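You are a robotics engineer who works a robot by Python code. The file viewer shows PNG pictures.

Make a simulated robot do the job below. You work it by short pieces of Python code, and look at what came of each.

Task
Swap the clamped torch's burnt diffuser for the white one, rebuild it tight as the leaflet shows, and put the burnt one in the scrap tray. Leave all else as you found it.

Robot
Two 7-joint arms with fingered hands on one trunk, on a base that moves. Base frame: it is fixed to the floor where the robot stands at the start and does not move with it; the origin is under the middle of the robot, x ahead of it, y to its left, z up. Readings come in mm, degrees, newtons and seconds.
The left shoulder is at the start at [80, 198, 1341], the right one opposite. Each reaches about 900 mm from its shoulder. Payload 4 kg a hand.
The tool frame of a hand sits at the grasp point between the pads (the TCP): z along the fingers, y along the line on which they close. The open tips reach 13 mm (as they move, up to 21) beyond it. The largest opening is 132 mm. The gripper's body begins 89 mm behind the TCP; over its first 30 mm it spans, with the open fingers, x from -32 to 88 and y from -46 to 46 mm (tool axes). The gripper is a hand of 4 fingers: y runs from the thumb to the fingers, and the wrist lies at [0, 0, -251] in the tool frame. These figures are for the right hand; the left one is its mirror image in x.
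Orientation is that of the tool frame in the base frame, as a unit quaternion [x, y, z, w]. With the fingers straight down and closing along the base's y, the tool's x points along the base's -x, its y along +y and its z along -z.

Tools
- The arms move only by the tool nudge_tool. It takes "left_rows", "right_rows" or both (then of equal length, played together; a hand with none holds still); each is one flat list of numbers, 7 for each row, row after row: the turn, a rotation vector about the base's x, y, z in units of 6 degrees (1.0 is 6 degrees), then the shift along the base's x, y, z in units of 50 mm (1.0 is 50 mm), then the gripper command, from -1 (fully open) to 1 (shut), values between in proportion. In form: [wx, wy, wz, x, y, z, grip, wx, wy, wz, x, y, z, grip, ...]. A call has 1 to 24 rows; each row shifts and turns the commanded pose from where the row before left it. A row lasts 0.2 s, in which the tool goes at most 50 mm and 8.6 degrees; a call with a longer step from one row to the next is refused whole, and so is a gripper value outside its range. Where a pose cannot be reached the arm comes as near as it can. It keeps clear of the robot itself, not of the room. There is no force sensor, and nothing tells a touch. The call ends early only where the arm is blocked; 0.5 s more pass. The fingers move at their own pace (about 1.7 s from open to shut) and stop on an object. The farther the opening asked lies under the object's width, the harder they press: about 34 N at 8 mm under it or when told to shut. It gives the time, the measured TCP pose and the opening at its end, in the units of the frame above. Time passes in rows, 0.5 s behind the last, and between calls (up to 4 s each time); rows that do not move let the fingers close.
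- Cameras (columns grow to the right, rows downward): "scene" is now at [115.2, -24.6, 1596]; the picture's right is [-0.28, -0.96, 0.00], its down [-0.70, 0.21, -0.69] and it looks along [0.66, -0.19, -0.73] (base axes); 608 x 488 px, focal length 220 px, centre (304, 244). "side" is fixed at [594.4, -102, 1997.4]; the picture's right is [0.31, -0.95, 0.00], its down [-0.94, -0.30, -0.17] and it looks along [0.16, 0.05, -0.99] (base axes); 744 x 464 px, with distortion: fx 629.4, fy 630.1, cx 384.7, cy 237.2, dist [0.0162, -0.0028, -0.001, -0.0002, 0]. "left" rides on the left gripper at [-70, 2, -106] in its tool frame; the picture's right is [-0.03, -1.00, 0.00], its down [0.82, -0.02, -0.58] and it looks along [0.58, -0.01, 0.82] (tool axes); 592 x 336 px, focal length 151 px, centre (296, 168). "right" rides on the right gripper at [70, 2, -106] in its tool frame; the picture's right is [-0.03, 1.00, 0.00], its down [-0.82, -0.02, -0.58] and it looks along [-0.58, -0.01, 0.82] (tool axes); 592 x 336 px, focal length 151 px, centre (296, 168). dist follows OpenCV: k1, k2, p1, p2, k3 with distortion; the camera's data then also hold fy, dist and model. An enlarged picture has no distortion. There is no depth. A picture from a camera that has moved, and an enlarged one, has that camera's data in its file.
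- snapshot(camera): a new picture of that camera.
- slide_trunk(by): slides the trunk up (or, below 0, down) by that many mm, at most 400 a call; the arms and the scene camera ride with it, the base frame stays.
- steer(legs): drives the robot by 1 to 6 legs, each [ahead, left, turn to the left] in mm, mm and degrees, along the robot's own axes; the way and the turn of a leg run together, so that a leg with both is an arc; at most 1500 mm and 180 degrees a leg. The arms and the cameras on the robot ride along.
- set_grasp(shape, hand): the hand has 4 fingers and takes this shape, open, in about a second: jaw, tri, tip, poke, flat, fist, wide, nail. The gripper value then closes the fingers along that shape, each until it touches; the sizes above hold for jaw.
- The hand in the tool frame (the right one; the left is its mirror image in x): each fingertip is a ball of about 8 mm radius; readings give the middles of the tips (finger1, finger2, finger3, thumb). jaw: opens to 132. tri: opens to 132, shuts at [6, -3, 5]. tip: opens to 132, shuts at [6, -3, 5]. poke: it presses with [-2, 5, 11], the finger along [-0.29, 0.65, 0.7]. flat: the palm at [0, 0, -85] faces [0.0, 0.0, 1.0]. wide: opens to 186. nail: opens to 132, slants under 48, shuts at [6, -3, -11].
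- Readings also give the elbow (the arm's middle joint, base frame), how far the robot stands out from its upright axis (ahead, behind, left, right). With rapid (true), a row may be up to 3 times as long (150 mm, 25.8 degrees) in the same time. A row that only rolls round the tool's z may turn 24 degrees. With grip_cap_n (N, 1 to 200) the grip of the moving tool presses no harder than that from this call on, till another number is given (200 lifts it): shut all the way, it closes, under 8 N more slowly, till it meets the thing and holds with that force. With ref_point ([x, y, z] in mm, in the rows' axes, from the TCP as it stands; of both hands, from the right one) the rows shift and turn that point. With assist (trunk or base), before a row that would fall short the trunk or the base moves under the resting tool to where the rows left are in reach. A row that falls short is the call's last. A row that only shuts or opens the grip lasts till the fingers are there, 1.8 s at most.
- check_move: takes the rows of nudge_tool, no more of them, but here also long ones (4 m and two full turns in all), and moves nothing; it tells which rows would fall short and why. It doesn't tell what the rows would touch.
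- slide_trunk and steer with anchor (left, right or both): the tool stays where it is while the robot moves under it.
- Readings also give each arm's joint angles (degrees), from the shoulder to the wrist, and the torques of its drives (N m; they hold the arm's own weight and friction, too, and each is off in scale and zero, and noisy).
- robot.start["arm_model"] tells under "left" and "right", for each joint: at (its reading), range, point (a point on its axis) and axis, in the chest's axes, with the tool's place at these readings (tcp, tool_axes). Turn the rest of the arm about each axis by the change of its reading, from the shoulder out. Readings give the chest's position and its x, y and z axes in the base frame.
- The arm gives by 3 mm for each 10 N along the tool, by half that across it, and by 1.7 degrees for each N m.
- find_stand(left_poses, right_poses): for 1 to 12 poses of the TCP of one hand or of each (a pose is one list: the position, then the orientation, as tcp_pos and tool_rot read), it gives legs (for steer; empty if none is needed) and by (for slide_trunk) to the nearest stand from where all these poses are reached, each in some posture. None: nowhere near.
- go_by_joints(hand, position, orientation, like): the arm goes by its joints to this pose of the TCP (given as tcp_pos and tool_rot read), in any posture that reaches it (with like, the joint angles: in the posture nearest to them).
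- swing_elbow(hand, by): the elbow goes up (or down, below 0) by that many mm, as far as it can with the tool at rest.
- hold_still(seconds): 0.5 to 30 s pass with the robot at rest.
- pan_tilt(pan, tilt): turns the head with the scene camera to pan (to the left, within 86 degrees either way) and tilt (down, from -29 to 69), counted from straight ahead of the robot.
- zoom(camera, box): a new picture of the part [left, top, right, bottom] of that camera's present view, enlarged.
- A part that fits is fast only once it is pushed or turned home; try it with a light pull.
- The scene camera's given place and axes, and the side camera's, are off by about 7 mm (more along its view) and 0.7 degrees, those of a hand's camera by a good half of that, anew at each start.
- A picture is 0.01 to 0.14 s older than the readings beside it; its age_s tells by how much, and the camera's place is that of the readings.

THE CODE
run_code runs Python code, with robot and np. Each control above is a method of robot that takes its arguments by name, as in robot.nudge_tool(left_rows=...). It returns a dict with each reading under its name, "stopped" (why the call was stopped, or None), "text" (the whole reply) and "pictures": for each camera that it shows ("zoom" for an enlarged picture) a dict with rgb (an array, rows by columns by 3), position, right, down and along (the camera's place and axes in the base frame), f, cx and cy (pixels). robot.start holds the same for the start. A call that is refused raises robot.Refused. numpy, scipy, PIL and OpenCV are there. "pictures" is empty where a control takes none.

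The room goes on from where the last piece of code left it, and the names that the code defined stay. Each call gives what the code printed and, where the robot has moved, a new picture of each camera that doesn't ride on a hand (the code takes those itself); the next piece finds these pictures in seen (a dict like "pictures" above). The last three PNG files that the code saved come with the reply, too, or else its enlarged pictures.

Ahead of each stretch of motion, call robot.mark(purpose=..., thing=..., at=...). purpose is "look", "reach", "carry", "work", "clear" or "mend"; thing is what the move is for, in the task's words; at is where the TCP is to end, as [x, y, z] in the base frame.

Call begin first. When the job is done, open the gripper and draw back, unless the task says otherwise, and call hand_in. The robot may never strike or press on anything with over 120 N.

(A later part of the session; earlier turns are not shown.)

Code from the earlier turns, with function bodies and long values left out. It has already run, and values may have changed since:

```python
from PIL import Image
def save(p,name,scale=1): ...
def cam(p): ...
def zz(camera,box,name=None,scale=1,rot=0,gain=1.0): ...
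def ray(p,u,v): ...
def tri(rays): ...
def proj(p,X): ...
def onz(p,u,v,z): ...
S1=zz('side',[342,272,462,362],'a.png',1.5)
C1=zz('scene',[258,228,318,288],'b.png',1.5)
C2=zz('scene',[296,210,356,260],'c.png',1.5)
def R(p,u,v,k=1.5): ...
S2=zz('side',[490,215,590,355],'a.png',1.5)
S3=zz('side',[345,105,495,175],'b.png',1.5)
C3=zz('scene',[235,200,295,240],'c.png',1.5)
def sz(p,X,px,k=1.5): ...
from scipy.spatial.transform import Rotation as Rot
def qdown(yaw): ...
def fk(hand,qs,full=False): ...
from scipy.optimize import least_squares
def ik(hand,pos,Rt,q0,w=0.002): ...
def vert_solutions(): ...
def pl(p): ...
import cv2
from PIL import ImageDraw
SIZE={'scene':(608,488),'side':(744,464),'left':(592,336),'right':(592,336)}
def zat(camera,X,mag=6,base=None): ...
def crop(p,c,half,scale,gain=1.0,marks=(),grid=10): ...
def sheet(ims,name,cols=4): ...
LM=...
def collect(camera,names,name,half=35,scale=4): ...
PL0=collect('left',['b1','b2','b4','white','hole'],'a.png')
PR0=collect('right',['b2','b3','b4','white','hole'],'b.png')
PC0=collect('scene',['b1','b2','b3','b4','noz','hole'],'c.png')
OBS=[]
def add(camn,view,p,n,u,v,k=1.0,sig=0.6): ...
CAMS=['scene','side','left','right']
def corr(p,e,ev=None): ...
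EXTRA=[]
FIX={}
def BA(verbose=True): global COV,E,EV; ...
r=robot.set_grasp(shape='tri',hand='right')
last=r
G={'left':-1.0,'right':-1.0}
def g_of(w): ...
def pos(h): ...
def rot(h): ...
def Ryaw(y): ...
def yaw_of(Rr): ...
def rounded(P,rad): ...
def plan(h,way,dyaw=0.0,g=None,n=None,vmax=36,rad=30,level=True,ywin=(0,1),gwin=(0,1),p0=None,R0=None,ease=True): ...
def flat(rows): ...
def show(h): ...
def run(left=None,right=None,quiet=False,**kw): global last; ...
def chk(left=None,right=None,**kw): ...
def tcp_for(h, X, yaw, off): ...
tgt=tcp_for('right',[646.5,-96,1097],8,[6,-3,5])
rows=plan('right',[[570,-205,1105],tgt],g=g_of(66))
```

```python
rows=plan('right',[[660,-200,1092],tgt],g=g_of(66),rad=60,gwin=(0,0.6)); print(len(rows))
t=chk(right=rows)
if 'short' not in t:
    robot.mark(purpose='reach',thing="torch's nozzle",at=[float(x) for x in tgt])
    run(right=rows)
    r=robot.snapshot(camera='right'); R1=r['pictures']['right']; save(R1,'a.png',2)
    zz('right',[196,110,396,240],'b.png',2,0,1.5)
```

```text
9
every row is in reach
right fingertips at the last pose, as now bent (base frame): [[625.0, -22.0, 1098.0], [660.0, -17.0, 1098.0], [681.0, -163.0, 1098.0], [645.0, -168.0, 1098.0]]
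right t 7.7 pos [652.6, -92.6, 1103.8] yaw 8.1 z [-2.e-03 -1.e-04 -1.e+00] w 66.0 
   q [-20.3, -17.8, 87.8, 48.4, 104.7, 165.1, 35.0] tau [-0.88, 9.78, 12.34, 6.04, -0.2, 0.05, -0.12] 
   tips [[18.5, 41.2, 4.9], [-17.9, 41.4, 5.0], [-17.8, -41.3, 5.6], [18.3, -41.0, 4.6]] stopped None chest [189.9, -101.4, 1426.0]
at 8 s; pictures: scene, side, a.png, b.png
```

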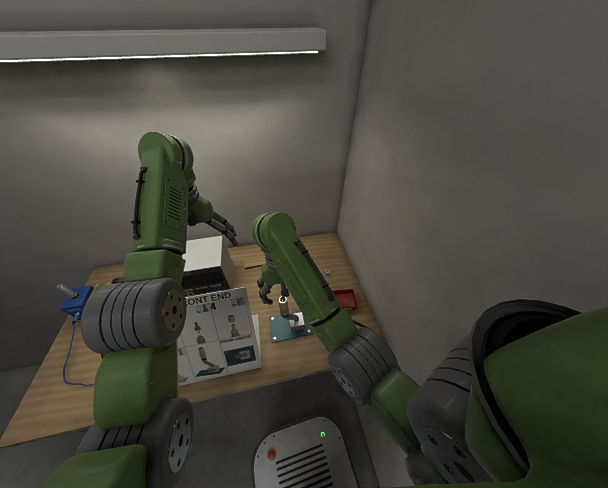

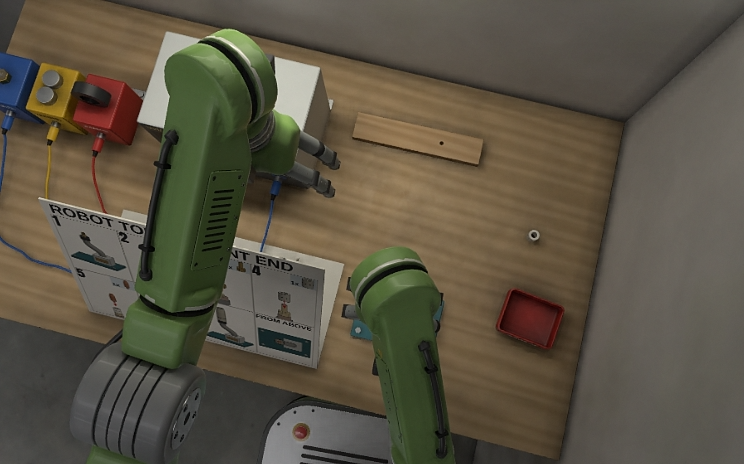

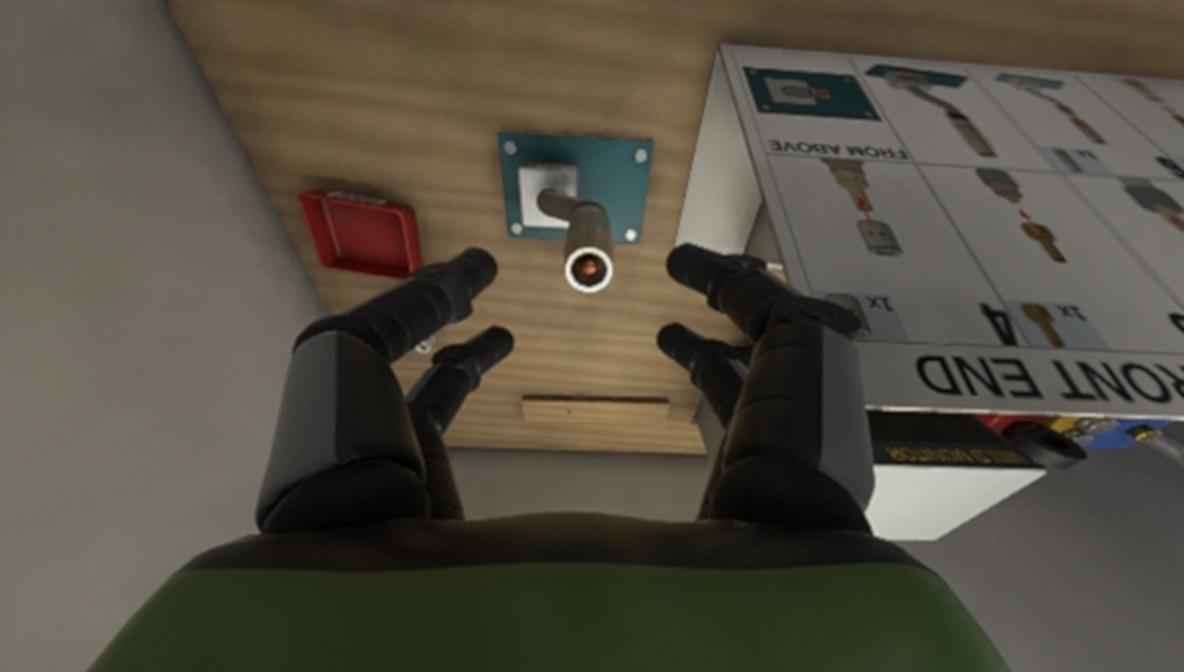

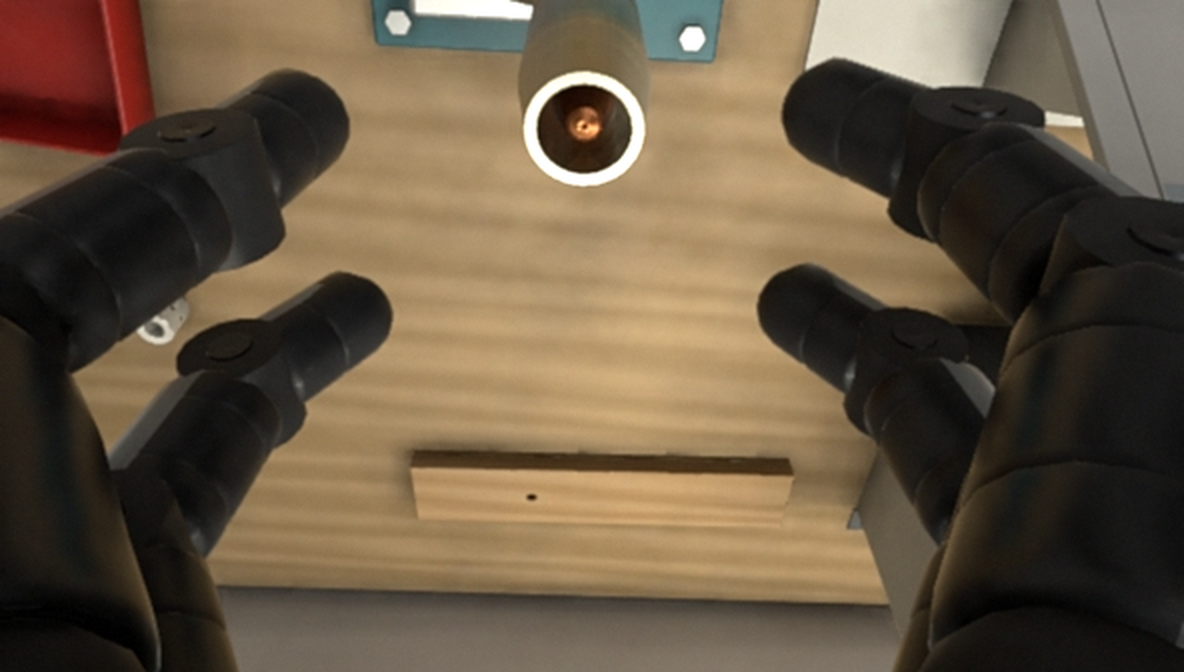

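```python
def collect(camera,names,name,half=35,scale=4,cols=4):
    base=robot.snapshot(camera=camera)['pictures'][camera]; out={};ims=[]
    for n in names:
        p=zat(camera,LM[n],base=base); c=proj(corr(p,E[camera]),LM[n]); out[n]=p
        hh=half[n] if isinstance(half,dict) and n in half else (35 if isinstance(half,dict) else half)
        sc=max(1,int(round(140/hh))) if isinstance(half,dict) else scale
        im=crop(p,c,hh,sc,1.3,[c],grid=10 if hh<50 else 20); ImageDraw.Draw(im).text((100,im.height-14),n+' %.1f %.1f'%tuple(c),fill='white'); ims.append(im)
    sheet(ims,name,cols); return out
PR1=collect('right',['b1','b2','b3','b4','noz','hole'],'a.png',half={'noz':70})
PL1=collect('left',['b1','b2','b4','white'],'b.png')
def tips_world(h): return pos(h)+rot(h).apply(np.array(last[h+'_fingertips']))
def tipsheet(h,name):
    base=robot.snapshot(camera=h)['pictures'][h]; ims=[];ps=[]
    for X in tips_world(h):
        p=zat(h,X,base=base); pc=corr(p,E[h]); c=proj(pc,X)
        d=X-pc['position']; D=np.linalg.norm(d); d/=D; a=np.cross(d,[0,0,1.]);a/=np.linalg.norm(a);b=np.cross(d,a)
        ring=[proj(pc,X+8*(np.cos(t)*a+np.sin(t)*b)) for t in np.linspace(0,2*np.pi,16,endpoint=False)]
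        ims.append(crop(p,c,100,2,1.8,[c]+ring,grid=20));ps.append(p)
    sheet(ims,name,2); return ps
TR1=tipsheet('right','c.png'); TR1w=tips_world('right')
```

```text
at 8 s; pictures: a.png, b.png, c.png
```

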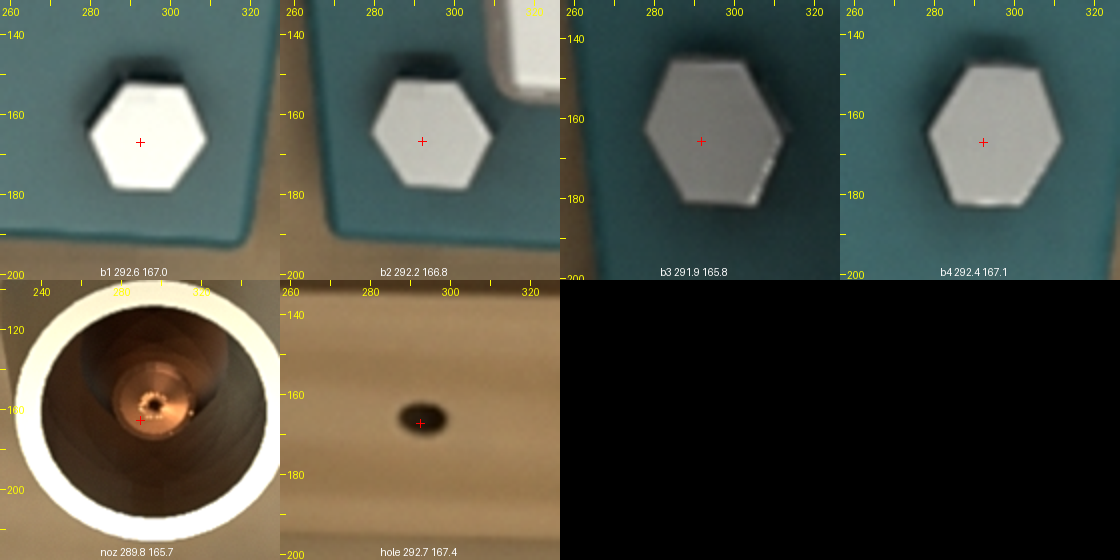

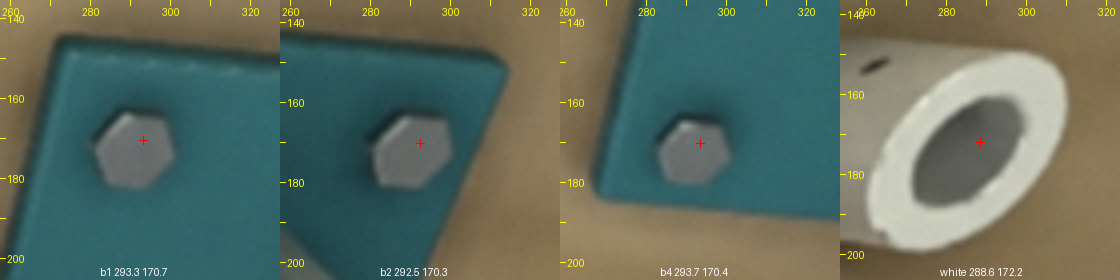

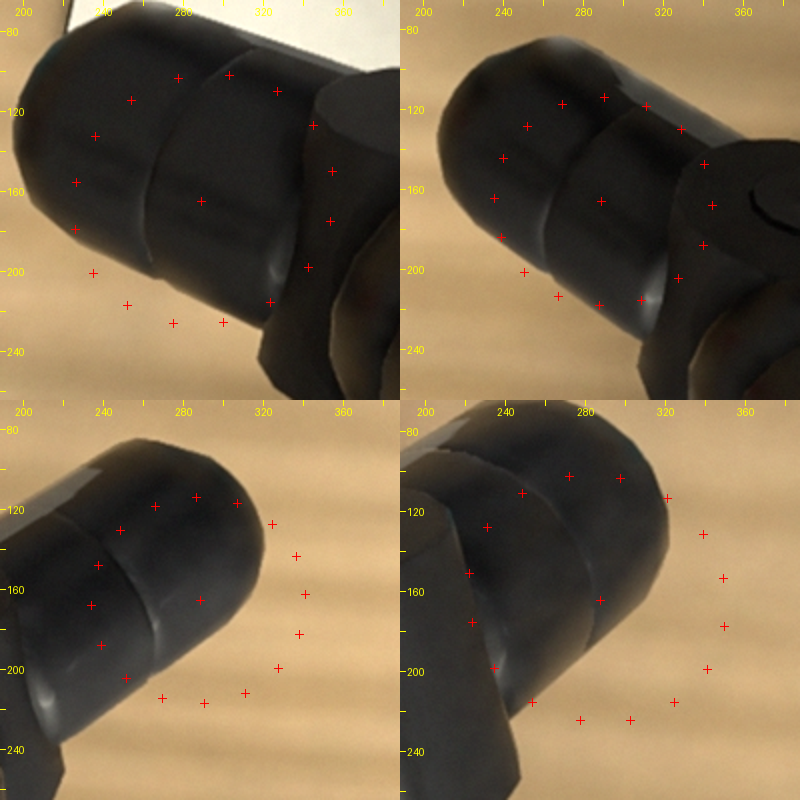

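```python
from scipy.ndimage import map_coordinates, gaussian_filter
def gray(p): return np.array(p['rgb']).astype(float).mean(2)
def radial_edges(p,c,angs,r0,r1,sign=1,sm=0.8,img=None):
    g=gaussian_filter(gray(p) if img is None else img,sm); out=[]
    rs=np.arange(r0,r1,0.25)
    for a in angs:
        d=np.array([np.cos(a),np.sin(a)]); pts=np.array(c)[None]+rs[:,None]*d
        v=map_coordinates(g,[pts[:,1],pts[:,0]],order=1,mode='nearest'); dv=np.gradient(v)*sign
        out.append(pts[np.argmax(dv)])
    return np.array(out)
def fit_cone(p,pts):
    D=np.array([[(u-p['cx'])/p['f'],(v-p['cy'])/p['f'],1] for u,v in pts]); D/=np.linalg.norm(D,axis=1)[:,None]
    m0=D.mean(0)
    def f(x):
        a=np.array([x[0],x[1],1]);a/=np.linalg.norm(a); return (np.arccos(np.clip(D@a,-1,1))-x[2])*p['f']
    s=least_squares(f,[m0[0]/m0[2],m0[1]/m0[2],0.06],loss='soft_l1')
    return np.array([p['cx']+p['f']*s.x[0],p['cy']+p['f']*s.x[1]]),s.x[2],np.std(s.fun)
ims=[];TIPFIT=[]
for p,X,c0,a0 in zip(TR1,TR1w,[(262,132),(262,137),(266,138),(259,128)],[205,212,-35,-30]):
    e=radial_edges(p,c0,np.radians(np.arange(a0-85,a0+86,5)),40,80)
    c,al,sd=fit_cone(p,e); D=np.linalg.norm(X-np.array(p['position']))
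    print(c.round(1),'radius',round(D*np.sin(al),2),sd)
    TIPFIT.append((c,al)); ims.append(crop(p,c,90,2,1.8,[c]+list(e),grid=20))
sheet(ims,'a.png',2)
def ell(p,c,r0,r1,sign):
    e=radial_edges(p,c,np.radians(np.arange(0,360,6)),r0,r1,sign); (cx,cy),(a,b),an=cv2.fitEllipse(e.astype('float32')); return np.array([cx,cy]),a,b,an,e
print(ell(PR1['noz'],(297,161),46,62,1)[:4]); print(ell(PR1['noz'],(297,161),60,78,-1)[:4])
```

```text
[257.6 129.7] radius 7.91 0.7894831282474992
[261.7 138.1] radius 8.15 0.6912137597185408
[265.2 139.2] radius 8.16 0.7549632987831039
[256.6 125.5] radius 7.94 0.5109938825202943
(array([296.47680664, 161.55444336]), 106.30120086669922, 113.05467987060547, 91.15370178222656)
(array([296.39562988, 160.6257019 ]), 130.13926696777344, 138.2752227783203, 91.61072540283203)
at 8 s; pictures: a.png
```

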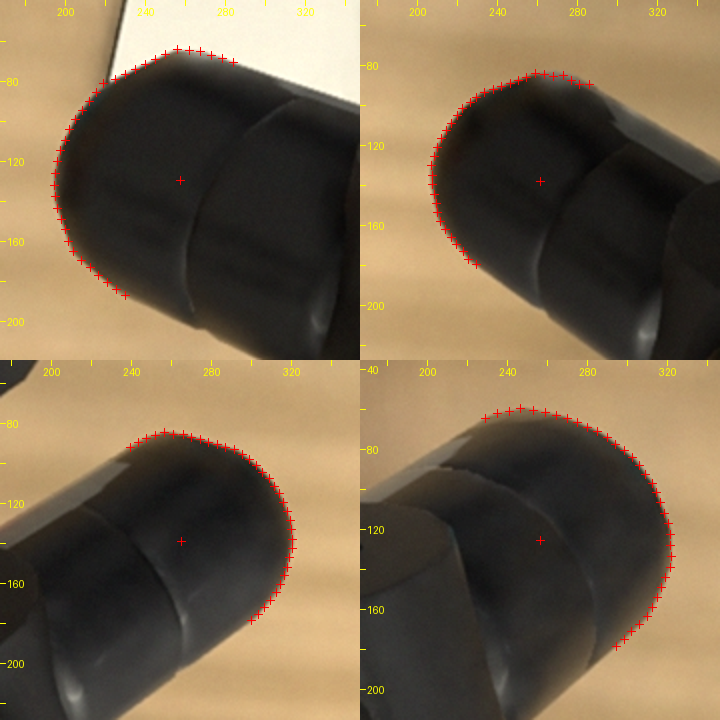

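```python
def in_tool(h,p):
    Rt=rot(h).as_matrix(); o=dict(p); o.pop('rgb',None)
    o['position']=Rt.T@(np.array(p['position'])-pos(h))
    for k in ('right','down','along'): o[k]=Rt.T@np.array(p[k])
    return o
NOM={'right':[],'left':[]}
NOM['right'].append(in_tool('right',TR1[0])); NOM['left'].append(in_tool('left',PL1['b1']))
print(cam(NOM['right'][0]),cam(NOM['left'][0]))
CN={'right':np.array([70,2,-106.]),'left':np.array([-70,2,-106.])}
def toolpic(h,p):
    o=dict(p); o['position']=CN[h]
    Rm=Rot.from_matrix([np.array([n['right'],n['down'],n['along']]).T for n in NOM[h]]).mean().as_matrix()
    o['right'],o['down'],o['along']=Rm.T; return o
TIPOBS=[]
for p,(c,al),T in zip(TR1,TIPFIT,[(18,41,5),(-18,41,5),(-18,-41,5),(18,-41,5)]):
    TIPOBS.append(('right',{k:p[k] for k in('f','cx','cy')},c,np.array(T,float)))
def tipres(e,L):
    r=[]
    for h,p,c,T in TIPOBS: r+=list((proj(corr(TP[h]|p,e[h]),T)-c)/1.5)
    return r
TP={h:toolpic(h,{}) for h in NOM}
EXTRA[:]=[tipres]
for n,uv in {'b1':(294.3,165.3),'b2':(294.4,165),'b3':(294.6,163.6),'b4':(295.2,165.3),'noz':(296.6,163.4),'hole':(293.2,166)}.items(): add('right','r1',PR1[n],n,*uv)
for n,uv in {'b1':(291,173),'b2':(290.6,172.4),'b4':(292.2,172.6),'white':(285.6,174.3)}.items(): add('left','l1',PL1[n],n,*uv)
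import inspect
VS_SIG={'c0':[2,2,.7,.1,.1,.2],'r0':[1.5,1.5,1,.15,.15,.15],'l0':[1.5,1.5,1,.15,.15,.15],'c1':[1.5,1.5,1,.15,.15,.15]}
def BA(verbose=True):
    global E,EV,COV
    names=sorted({o['n'] for o in OBS}); views=sorted({o['view'] for o in OBS})
    x0=np.r_[np.zeros(24),np.zeros(6*len(views)),np.concatenate([LM[n] for n in names])]
    def un(x):
        return ({c:x[6*i:6*i+6] for i,c in enumerate(CAMS)},{v:x[24+6*i:30+6*i] for i,v in enumerate(views)},{n:x[24+6*len(views)+3*i:][:3] for i,n in enumerate(names)})
    first={}
    for o in OBS: first.setdefault(o['view'],o)
    def f(x):
        e,ev,L=un(x); r=[]
        cp={v:corr(o['p'],e[o['cam']],ev[v]) for v,o in first.items()}
        for o in OBS:
            pp=cp[o['view']]; d=L[o['n']]-pp['position']; z=d@pp['along']; p=o['p']
            r+=[(p['cx']+p['f']*(d@pp['right'])/z-o['uv'][0])/o['sig'],(p['cy']+p['f']*(d@pp['down'])/z-o['uv'][1])/o['sig']]
        for c in CAMS:
            s=np.array([5,5,7,.5,.5,.5])*(1 if c in('scene','side') else .65); r+=list(e[c]/s)
        for v in views: r+=list(ev[v]/np.array(VS_SIG.get(v,[.6,.6,.6,.08,.08,.08])))
        for g in EXTRA: r+=list(g(e,L))
        return np.array(r)
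    s=least_squares(f,x0,method='lm'); E,EV,L=un(s.x); COV=np.linalg.inv(s.jac.T@s.jac); sd=un(np.sqrt(np.diag(COV)))
    for n in names: LM[n]=L[n].copy()
    if verbose:
        print('cost',round(2*s.cost,1),'n',len(s.fun)-len(s.x))
        for c in CAMS: print(c,E[c].round(2),'+-',sd[0][c].round(2))
        for n in names: print(n,L[n].round(1),'+-',sd[2][n].round(1))
        rr=s.fun[:2*len(OBS)].reshape(-1,2)
        for o,r in zip(OBS,rr):
            if np.abs(r).max()>2.5: print('  big',o['view'],o['n'],r.round(1))
        print('tipres',np.round(tipres(E,L),1))
BA(); print({v:e.round(2) for v,e in EV.items()})
```

```text
{'position': [68.898, 0.7561, -105.0626], 'right': [-0.0262, 0.9997, -0.0001], 'down': [-0.8156, -0.0214, -0.578], 'along': [-0.5779, -0.015, 0.8159], 'f': 907.2, 'cx': -24.0, 'cy': 346.7, 'age_s': 0.033} {'position': [-68.6303, 1.7772, -107.3369], 'right': [-0.0248, -0.9997, -0.0015], 'down': [0.8158, -0.0194, -0.578], 'along': [0.5777, -0.0156, 0.8161], 'f': 907.2, 'cx': 49.2, 'cy': 402.5, 'age_s': 0.046}
cost 22.3 n 63
scene [-2.22  0.8  -0.85 -0.11 -0.06 -0.17] +- [2.36 2.57 3.07 0.19 0.19 0.17]
side [-1.79 -5.07  3.79  0.    0.12  0.16] +- [2.91 3.44 4.17 0.21 0.19 0.16]
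left [-0.67 -2.47 -4.51  0.3  -0.03  0.01] +- [1.99 2.16 2.23 0.23 0.22 0.2 ]
right [ 3.13  5.34  2.27 -0.08  0.26 -0.11] +- [0.44 0.39 0.3  0.17 0.17 0.12]
b1 [685.7 -42.3 871.8] +- [1.1 1.  1.9]
b2 [ 694.  -167.4  871.9] +- [1.1 1.  1.9]
b3 [ 618.5 -172.4  872.1] +- [0.9 0.9 1.9]
b4 [610.3 -47.2 872. ] +- [0.9 0.9 1.9]
hole [982.6 -88.6 875.2] +- [2.4 1.3 2.4]
noz [ 650.8  -91.8 1065.8] +- [0.9 0.6 1.6]
white [ 866.8 -296.5  881.3] +- [1.8 1.5 2.1]
tipres [ 0.6  1.   0.3 -1.5 -1.5 -1.   0.5  1.3]
{'c0': array([ 0.05,  0.18,  0.14,  0.  , -0.01,  0.03]), 'c1': array([-0.06,  0.11, -0.29, -0.01,  0.04, -0.  ]), 'l0': array([-0.35,  0.68,  0.36,  0.01,  0.04,  0.02]), 'l1': array([ 0.17, -0.07, -0.11, -0.  , -0.03, -0.01]), 'r0': array([ 0.02,  0.78, -0.05,  0.02,  0.04, -0.02]), 'r1': array([-0.17, -0.25,  0.02,  0.01, -0.02,  0.02]), 's': array([ 0.07,  0.05, -0.02, -0.  , -0.  , -0.  ])}
at 8 s; pictures: none, as the robot has not moved
```

```python
def camtcp(h,p):
    Rc=np.array([p['right'],p['down'],p['along']],float).T
    Rn=np.array([TP[h]['right'],TP[h]['down'],TP[h]['along']]).T
    Rt=Rc@Rn.T; return np.array(p['position'])-Rt@CN[h],Rt
ct,Rt=camtcp('right',PR1['noz']); ct=ct+EV['r1'][:3]; print(ct)
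d=np.array([LM['noz'][0],LM['noz'][1],LM['noz'][2]-37])-ct; print(d)
p0=pos('right')
rows=plan('right',[p0+[d[0],d[1],-25],p0+d],g=g_of(36),n=6,rad=10,level=False)
robot.mark(purpose='reach',thing="torch's nozzle",at=[float(x) for x in p0+d])
run(right=rows)
Rz=zz('right',[196,110,396,240],'a.png',2,0,1.5)
Lz=zat('left',[651,-92,1030],mag=4); save(Lz,'b.png',2)
```

```text
[ 653.69753486  -93.92031723 1102.88455705]
[ -2.86057509   2.07132357 -74.12391459]
right t 9.4 pos [650.9, -91.3, 1027.9] yaw 8.1 z [-0.0038 -0.0023 -1.    ] w 34.1 
   q [-20.8, -18.4, 74.2, 55.3, 122.6, 144.5, 53.4] tau [-0.77, 10.74, 12.01, 7.03, -0.13, -0.04, -0.05] 
   tips [[17.6, 22.6, 4.1], [-17.6, 22.0, 4.2], [-17.9, -21.8, 4.4], [18.1, -23.8, 5.0]] stopped None chest [190.1, -101.1, 1428.7]
at 9 s; pictures: scene, side, a.png, b.png
```

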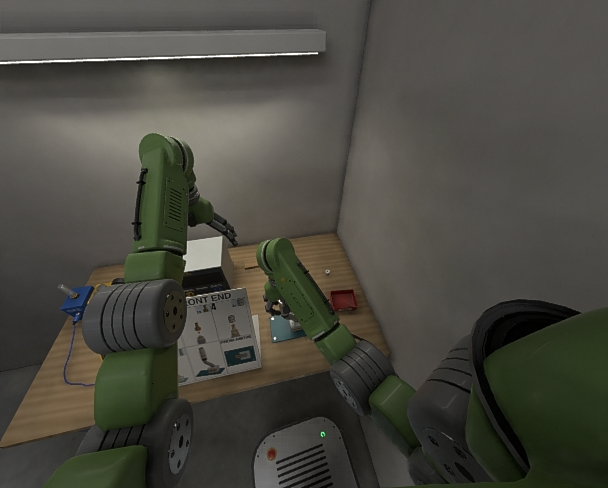

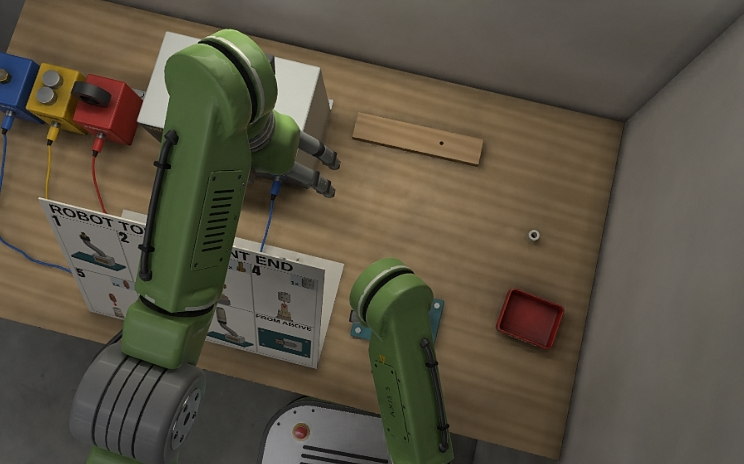

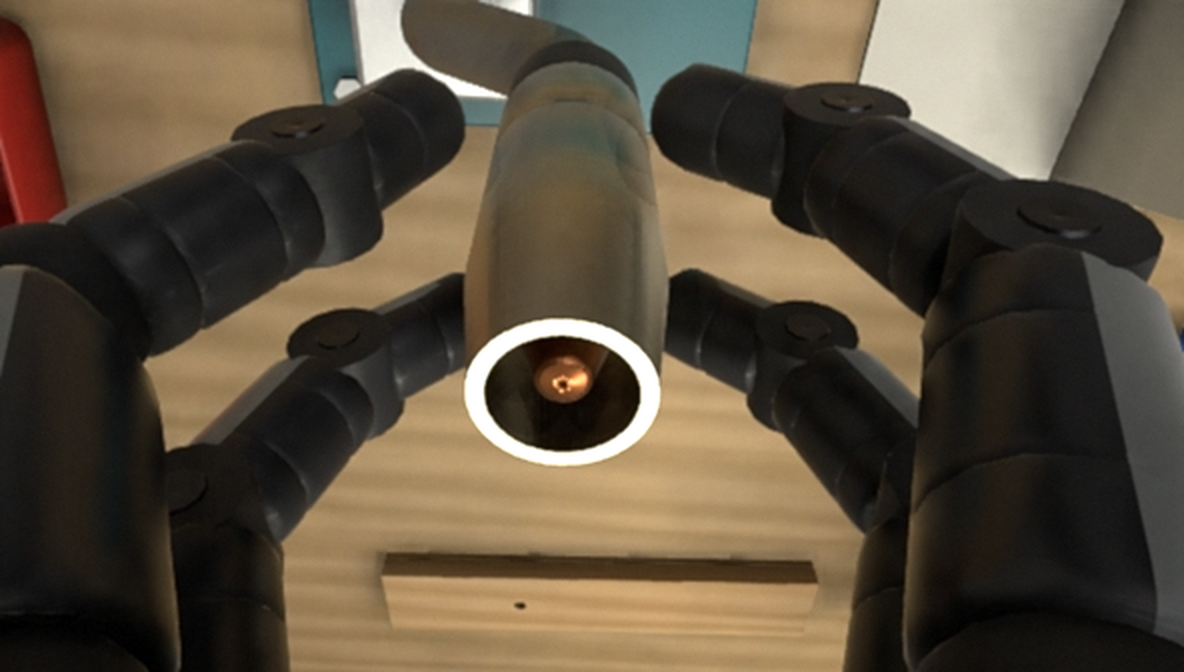

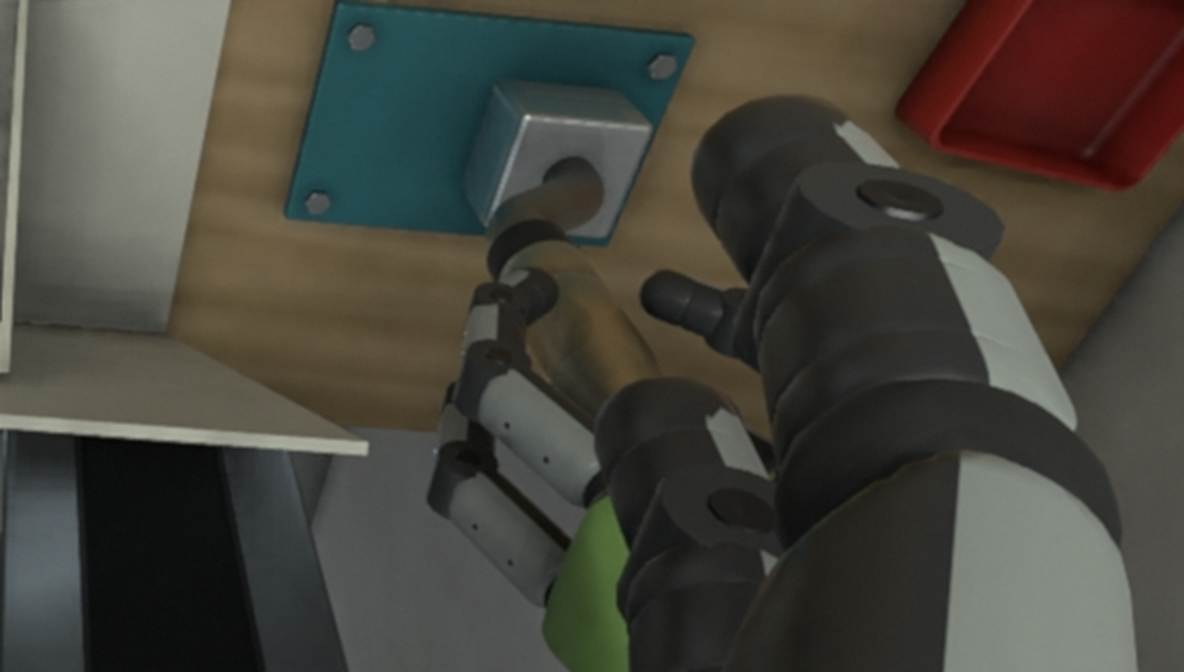

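```python
def tool_rays(h,p,pts):
    pc=corr(TP[h]|{k:p[k] for k in('f','cx','cy')},E[h])
    D=np.array([pc['along']+pc['right']*(u-p['cx'])/p['f']+pc['down']*(v-p['cy'])/p['f'] for u,v in pts]); return pc['position'],D
def tproj(h,p,T): return proj(corr(TP[h]|{k:p[k] for k in('f','cx','cy')},E[h]),T)
def circle_tool(h,p,pts,z=None,rad=None):
    o,D=tool_rays(h,p,pts)
    def at(zz_):
        Q=o[:2]+D[:,:2]*((zz_-o[2])/D[:,2])[:,None]
        s=least_squares(lambda x:np.hypot(Q[:,0]-x[0],Q[:,1]-x[1])-x[2],[*Q.mean(0),8],loss='soft_l1',f_scale=0.15); return s.x,np.std(s.fun)
    if z is None:
        x,_=at(0.); z=o[2]+(0-o[2])*rad/x[2]
    x,sd=at(z); return np.array([x[0],x[1],z]),x[2],sd
# size of the mouth from the previous view
e_in=ell(PR1['noz'],(297,161),46,62,1)[4]; e_out=ell(PR1['noz'],(297,161),60,78,-1)[4]
print(circle_tool('right',PR1['noz'],e_in,z=37.1),circle_tool('right',PR1['noz'],e_out,z=37.1))
Xm=pos('right')+rot('right').apply([0,0,-37])
pm=zat('right',Xm,mag=5); c=tproj('right',pm,[0,0,-37]); print(c)
e=radial_edges(pm,c,np.radians(np.arange(0,360,6)),65,105,-1)
print(circle_tool('right',pm,e,z=-37.),circle_tool('right',pm,e,rad=12.0))
crop(pm,c,130,3,1,[c]+list(e),20).save('a.png')
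```

```text
(array([ 2.49998531,  2.4199168 , 37.1       ]), np.float64(9.5498971090484), np.float64(0.032728142904782855)) (array([ 2.49598435,  2.40762228, 37.1       ]), np.float64(11.680934716352887), np.float64(0.03391304845263145))
[257.4630907  126.24613715]
(array([  0.05315684,   0.1445902 , -37.        ]), np.float64(11.694264462902694), np.float64(0.04410484260150454)) (array([-1.62364842e+00,  1.81801016e-02, -3.51655734e+01]), np.float64(11.999703562436865), np.float64(0.04525829381334952))
at 9 s; pictures: a.png
```

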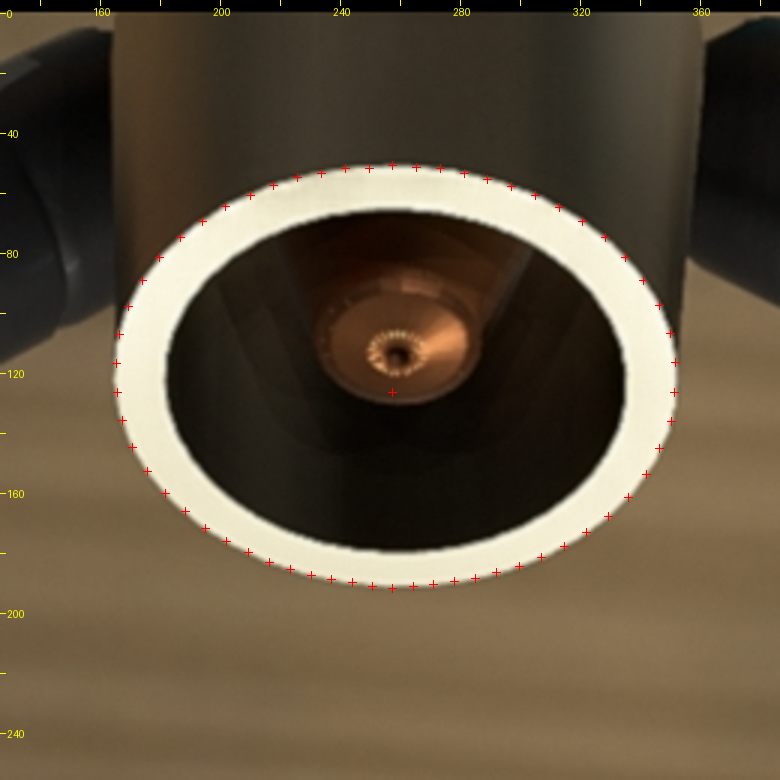

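```python
NOZ_GRIP=pos('right').copy(); NOZ_CT=camtcp('right',pm)[0]; print(NOZ_CT)
robot.mark(purpose='work',thing="torch's nozzle",at=[float(x) for x in NOZ_GRIP+[0,0,8]])
run(right=[[0,0,0,0,0,0,1.0]])
def mouth(c0=None,name=None,z=-37.):
    pm=zat('right',pos('right')+rot('right').apply([0,0,z]),mag=5); c=tproj('right',pm,[0,0,z])
    e=radial_edges(pm,c,np.radians(np.arange(0,360,6)),60,110,-1)
    if name: crop(pm,c,130,3,1,[c]+list(e),20).save(name)
    res=circle_tool('right',pm,e,rad=11.69); print('mouth in tool',res[0].round(2),round(res[2],3),'camtcp',camtcp('right',pm)[0].round(1)); return res[0]
mouth()
run(right=[[0,0,0,0,0,2/50,1.0]]*4)
mouth(name='a.png')
Lz=zat('left',[651,-92,1000],mag=6); save(Lz,'b.png',2)
```

```text
[ 650.34681856  -92.5753742  1028.40561236]
right t 11.3 pos [649.9, -89.9, 1027.5] yaw 8.1 z [-2.e-03 -1.e-04 -1.e+00] w 3.4 
   q [-20.8, -18.5, 74.1, 55.6, 122.8, 144.4, 53.5] tau [-0.13, 9.56, 12.15, 7.05, -0.55, -0.17, -0.01] 
   tips [[17.8, 5.4, 3.3], [-17.8, -0.3, 0.5], [-18.1, -8.7, 2.8], [20.7, -0.1, 0.6]] stopped None chest [191.6, -102.1, 1428.0]
mouth in tool [  1.72  -2.37 -39.72] 0.44 camtcp [ 649.6  -90.8 1029.1]
right t 12.4 pos [649.5, -90.8, 1036.3] yaw 8.1 z [-2.e-03 -1.e-04 -1.e+00] w 2.4 
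   q [-20.9, -18.9, 75.8, 55.0, 121.6, 145.8, 52.4] tau [-1.22, 9.43, 12.33, 7.07, -0.36, 0.25, -0.04] 
   tips [[17.8, 5.4, 3.3], [-17.8, -0.3, 0.5], [-18.4, -7.8, 3.5], [20.6, 0.8, -0.1]] stopped None chest [191.8, -102.3, 1428.0]
mouth in tool [  2.09  -1.73 -39.88] 0.264 camtcp [ 650.9  -91.  1034.4]
at 12 s; pictures: scene, side, a.png, b.png
```

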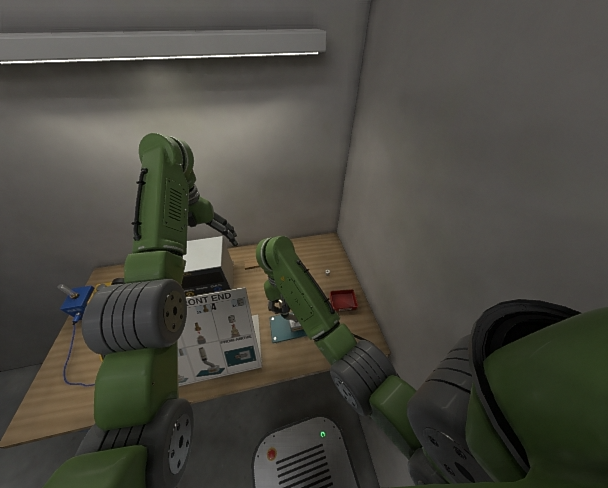

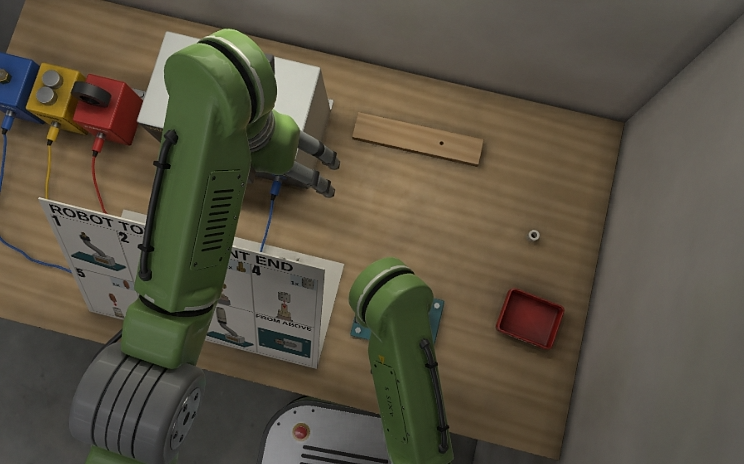

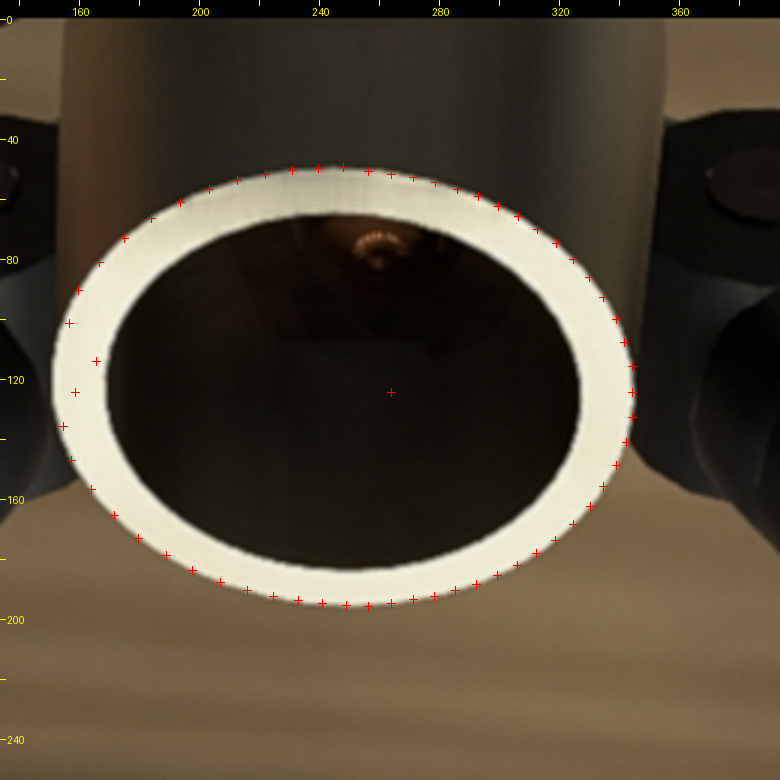

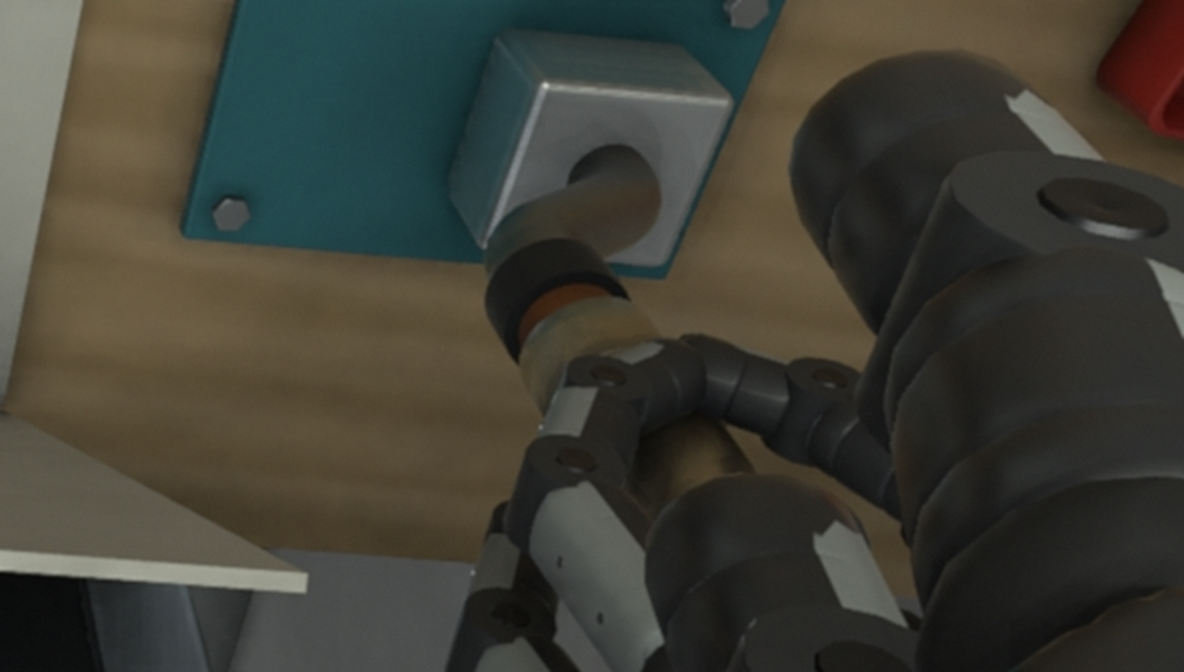

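```python
Rz=zz('right',[196,90,396,220],'a.png',2,0,1.6)
Cz=zat('scene',[651,-92,1020],mag=6); save(Cz,'b.png',1.7)
```

```text
at 12 s; pictures: a.png, b.png
```

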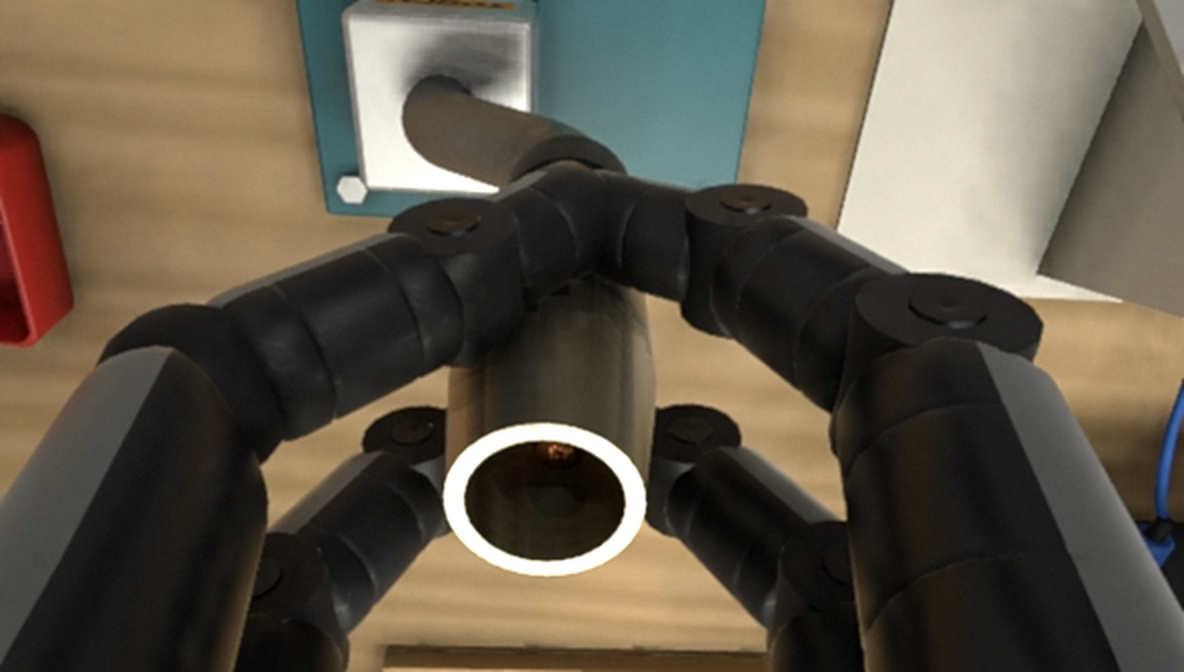

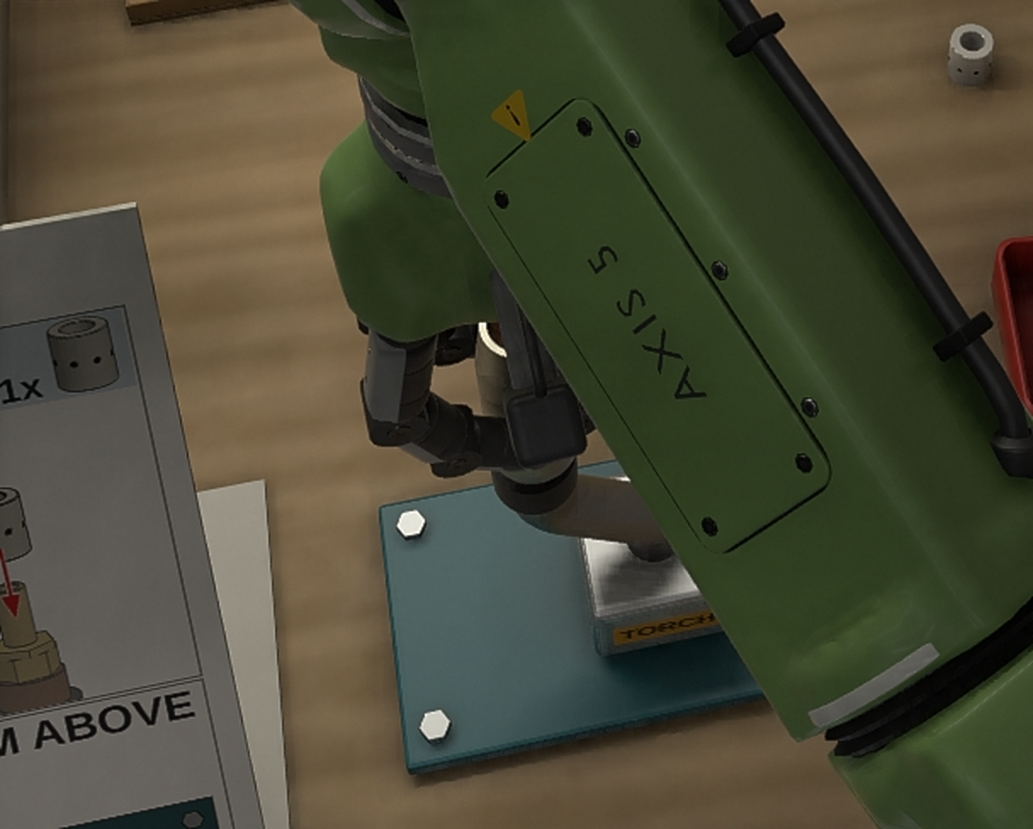

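```python
run(right=[[0,0,0,0,0,0,g_of(8)]])
def mouth(name=None,z=-39.):
    pm=zat('right',pos('right')+rot('right').apply([0,0,z]),mag=4.5); c=tproj('right',pm,[0,0,z])
    g=gray(pm); m=(g>0.8*np.percentile(g,99.5)).astype('uint8')
    cs,_=cv2.findContours(m,cv2.RETR_EXTERNAL,cv2.CHAIN_APPROX_NONE); cc=max(cs,key=cv2.contourArea)[:,0,:].astype(float)
    (cx,cy),(a,b),an=cv2.fitEllipse(cc.astype('float32')); e=[]
    for q_ in cc[::8]:
        d=q_-[cx,cy]; r_=np.linalg.norm(d); e.append(radial_edges(pm,(cx,cy),[np.arctan2(d[1],d[0])],r_-3,r_+4,-1)[0])
    if name: crop(pm,c,130,3,1,[c]+list(e),20).save(name)
    res=circle_tool('right',pm,e,rad=11.69); print('mouth in tool',res[0].round(2),round(res[2],3),'camtcp',camtcp('right',pm)[0].round(1)); return res[0]
mouth()
Rz=zz('right',[196,90,396,220],'a.png',2,0,1.6)
Lz=zat('left',[651,-92,1000],mag=6); save(Lz,'b.png',2)
```

```text
right t 13.7 pos [650.2, -90.4, 1036.5] yaw 8.1 z [-0.0019 -0.0021 -1.    ] w 10.1 
   q [-20.9, -18.9, 76.0, 54.8, 121.4, 146.1, 52.3] tau [-0.93, 10.29, 11.95, 6.22, -0.05, 0.1, -0.13] 
   tips [[17.9, 14.5, 6.3], [-18.4, 19.4, 6.4], [-18.4, -13.1, 5.7], [18.0, -11.7, 5.2]] stopped None chest [190.7, -100.7, 1429.1]
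mouth in tool [  0.85   1.81 -30.76] 0.13 camtcp [ 650.5  -92.6 1037. ]
at 14 s; pictures: scene, side, a.png, b.png
```

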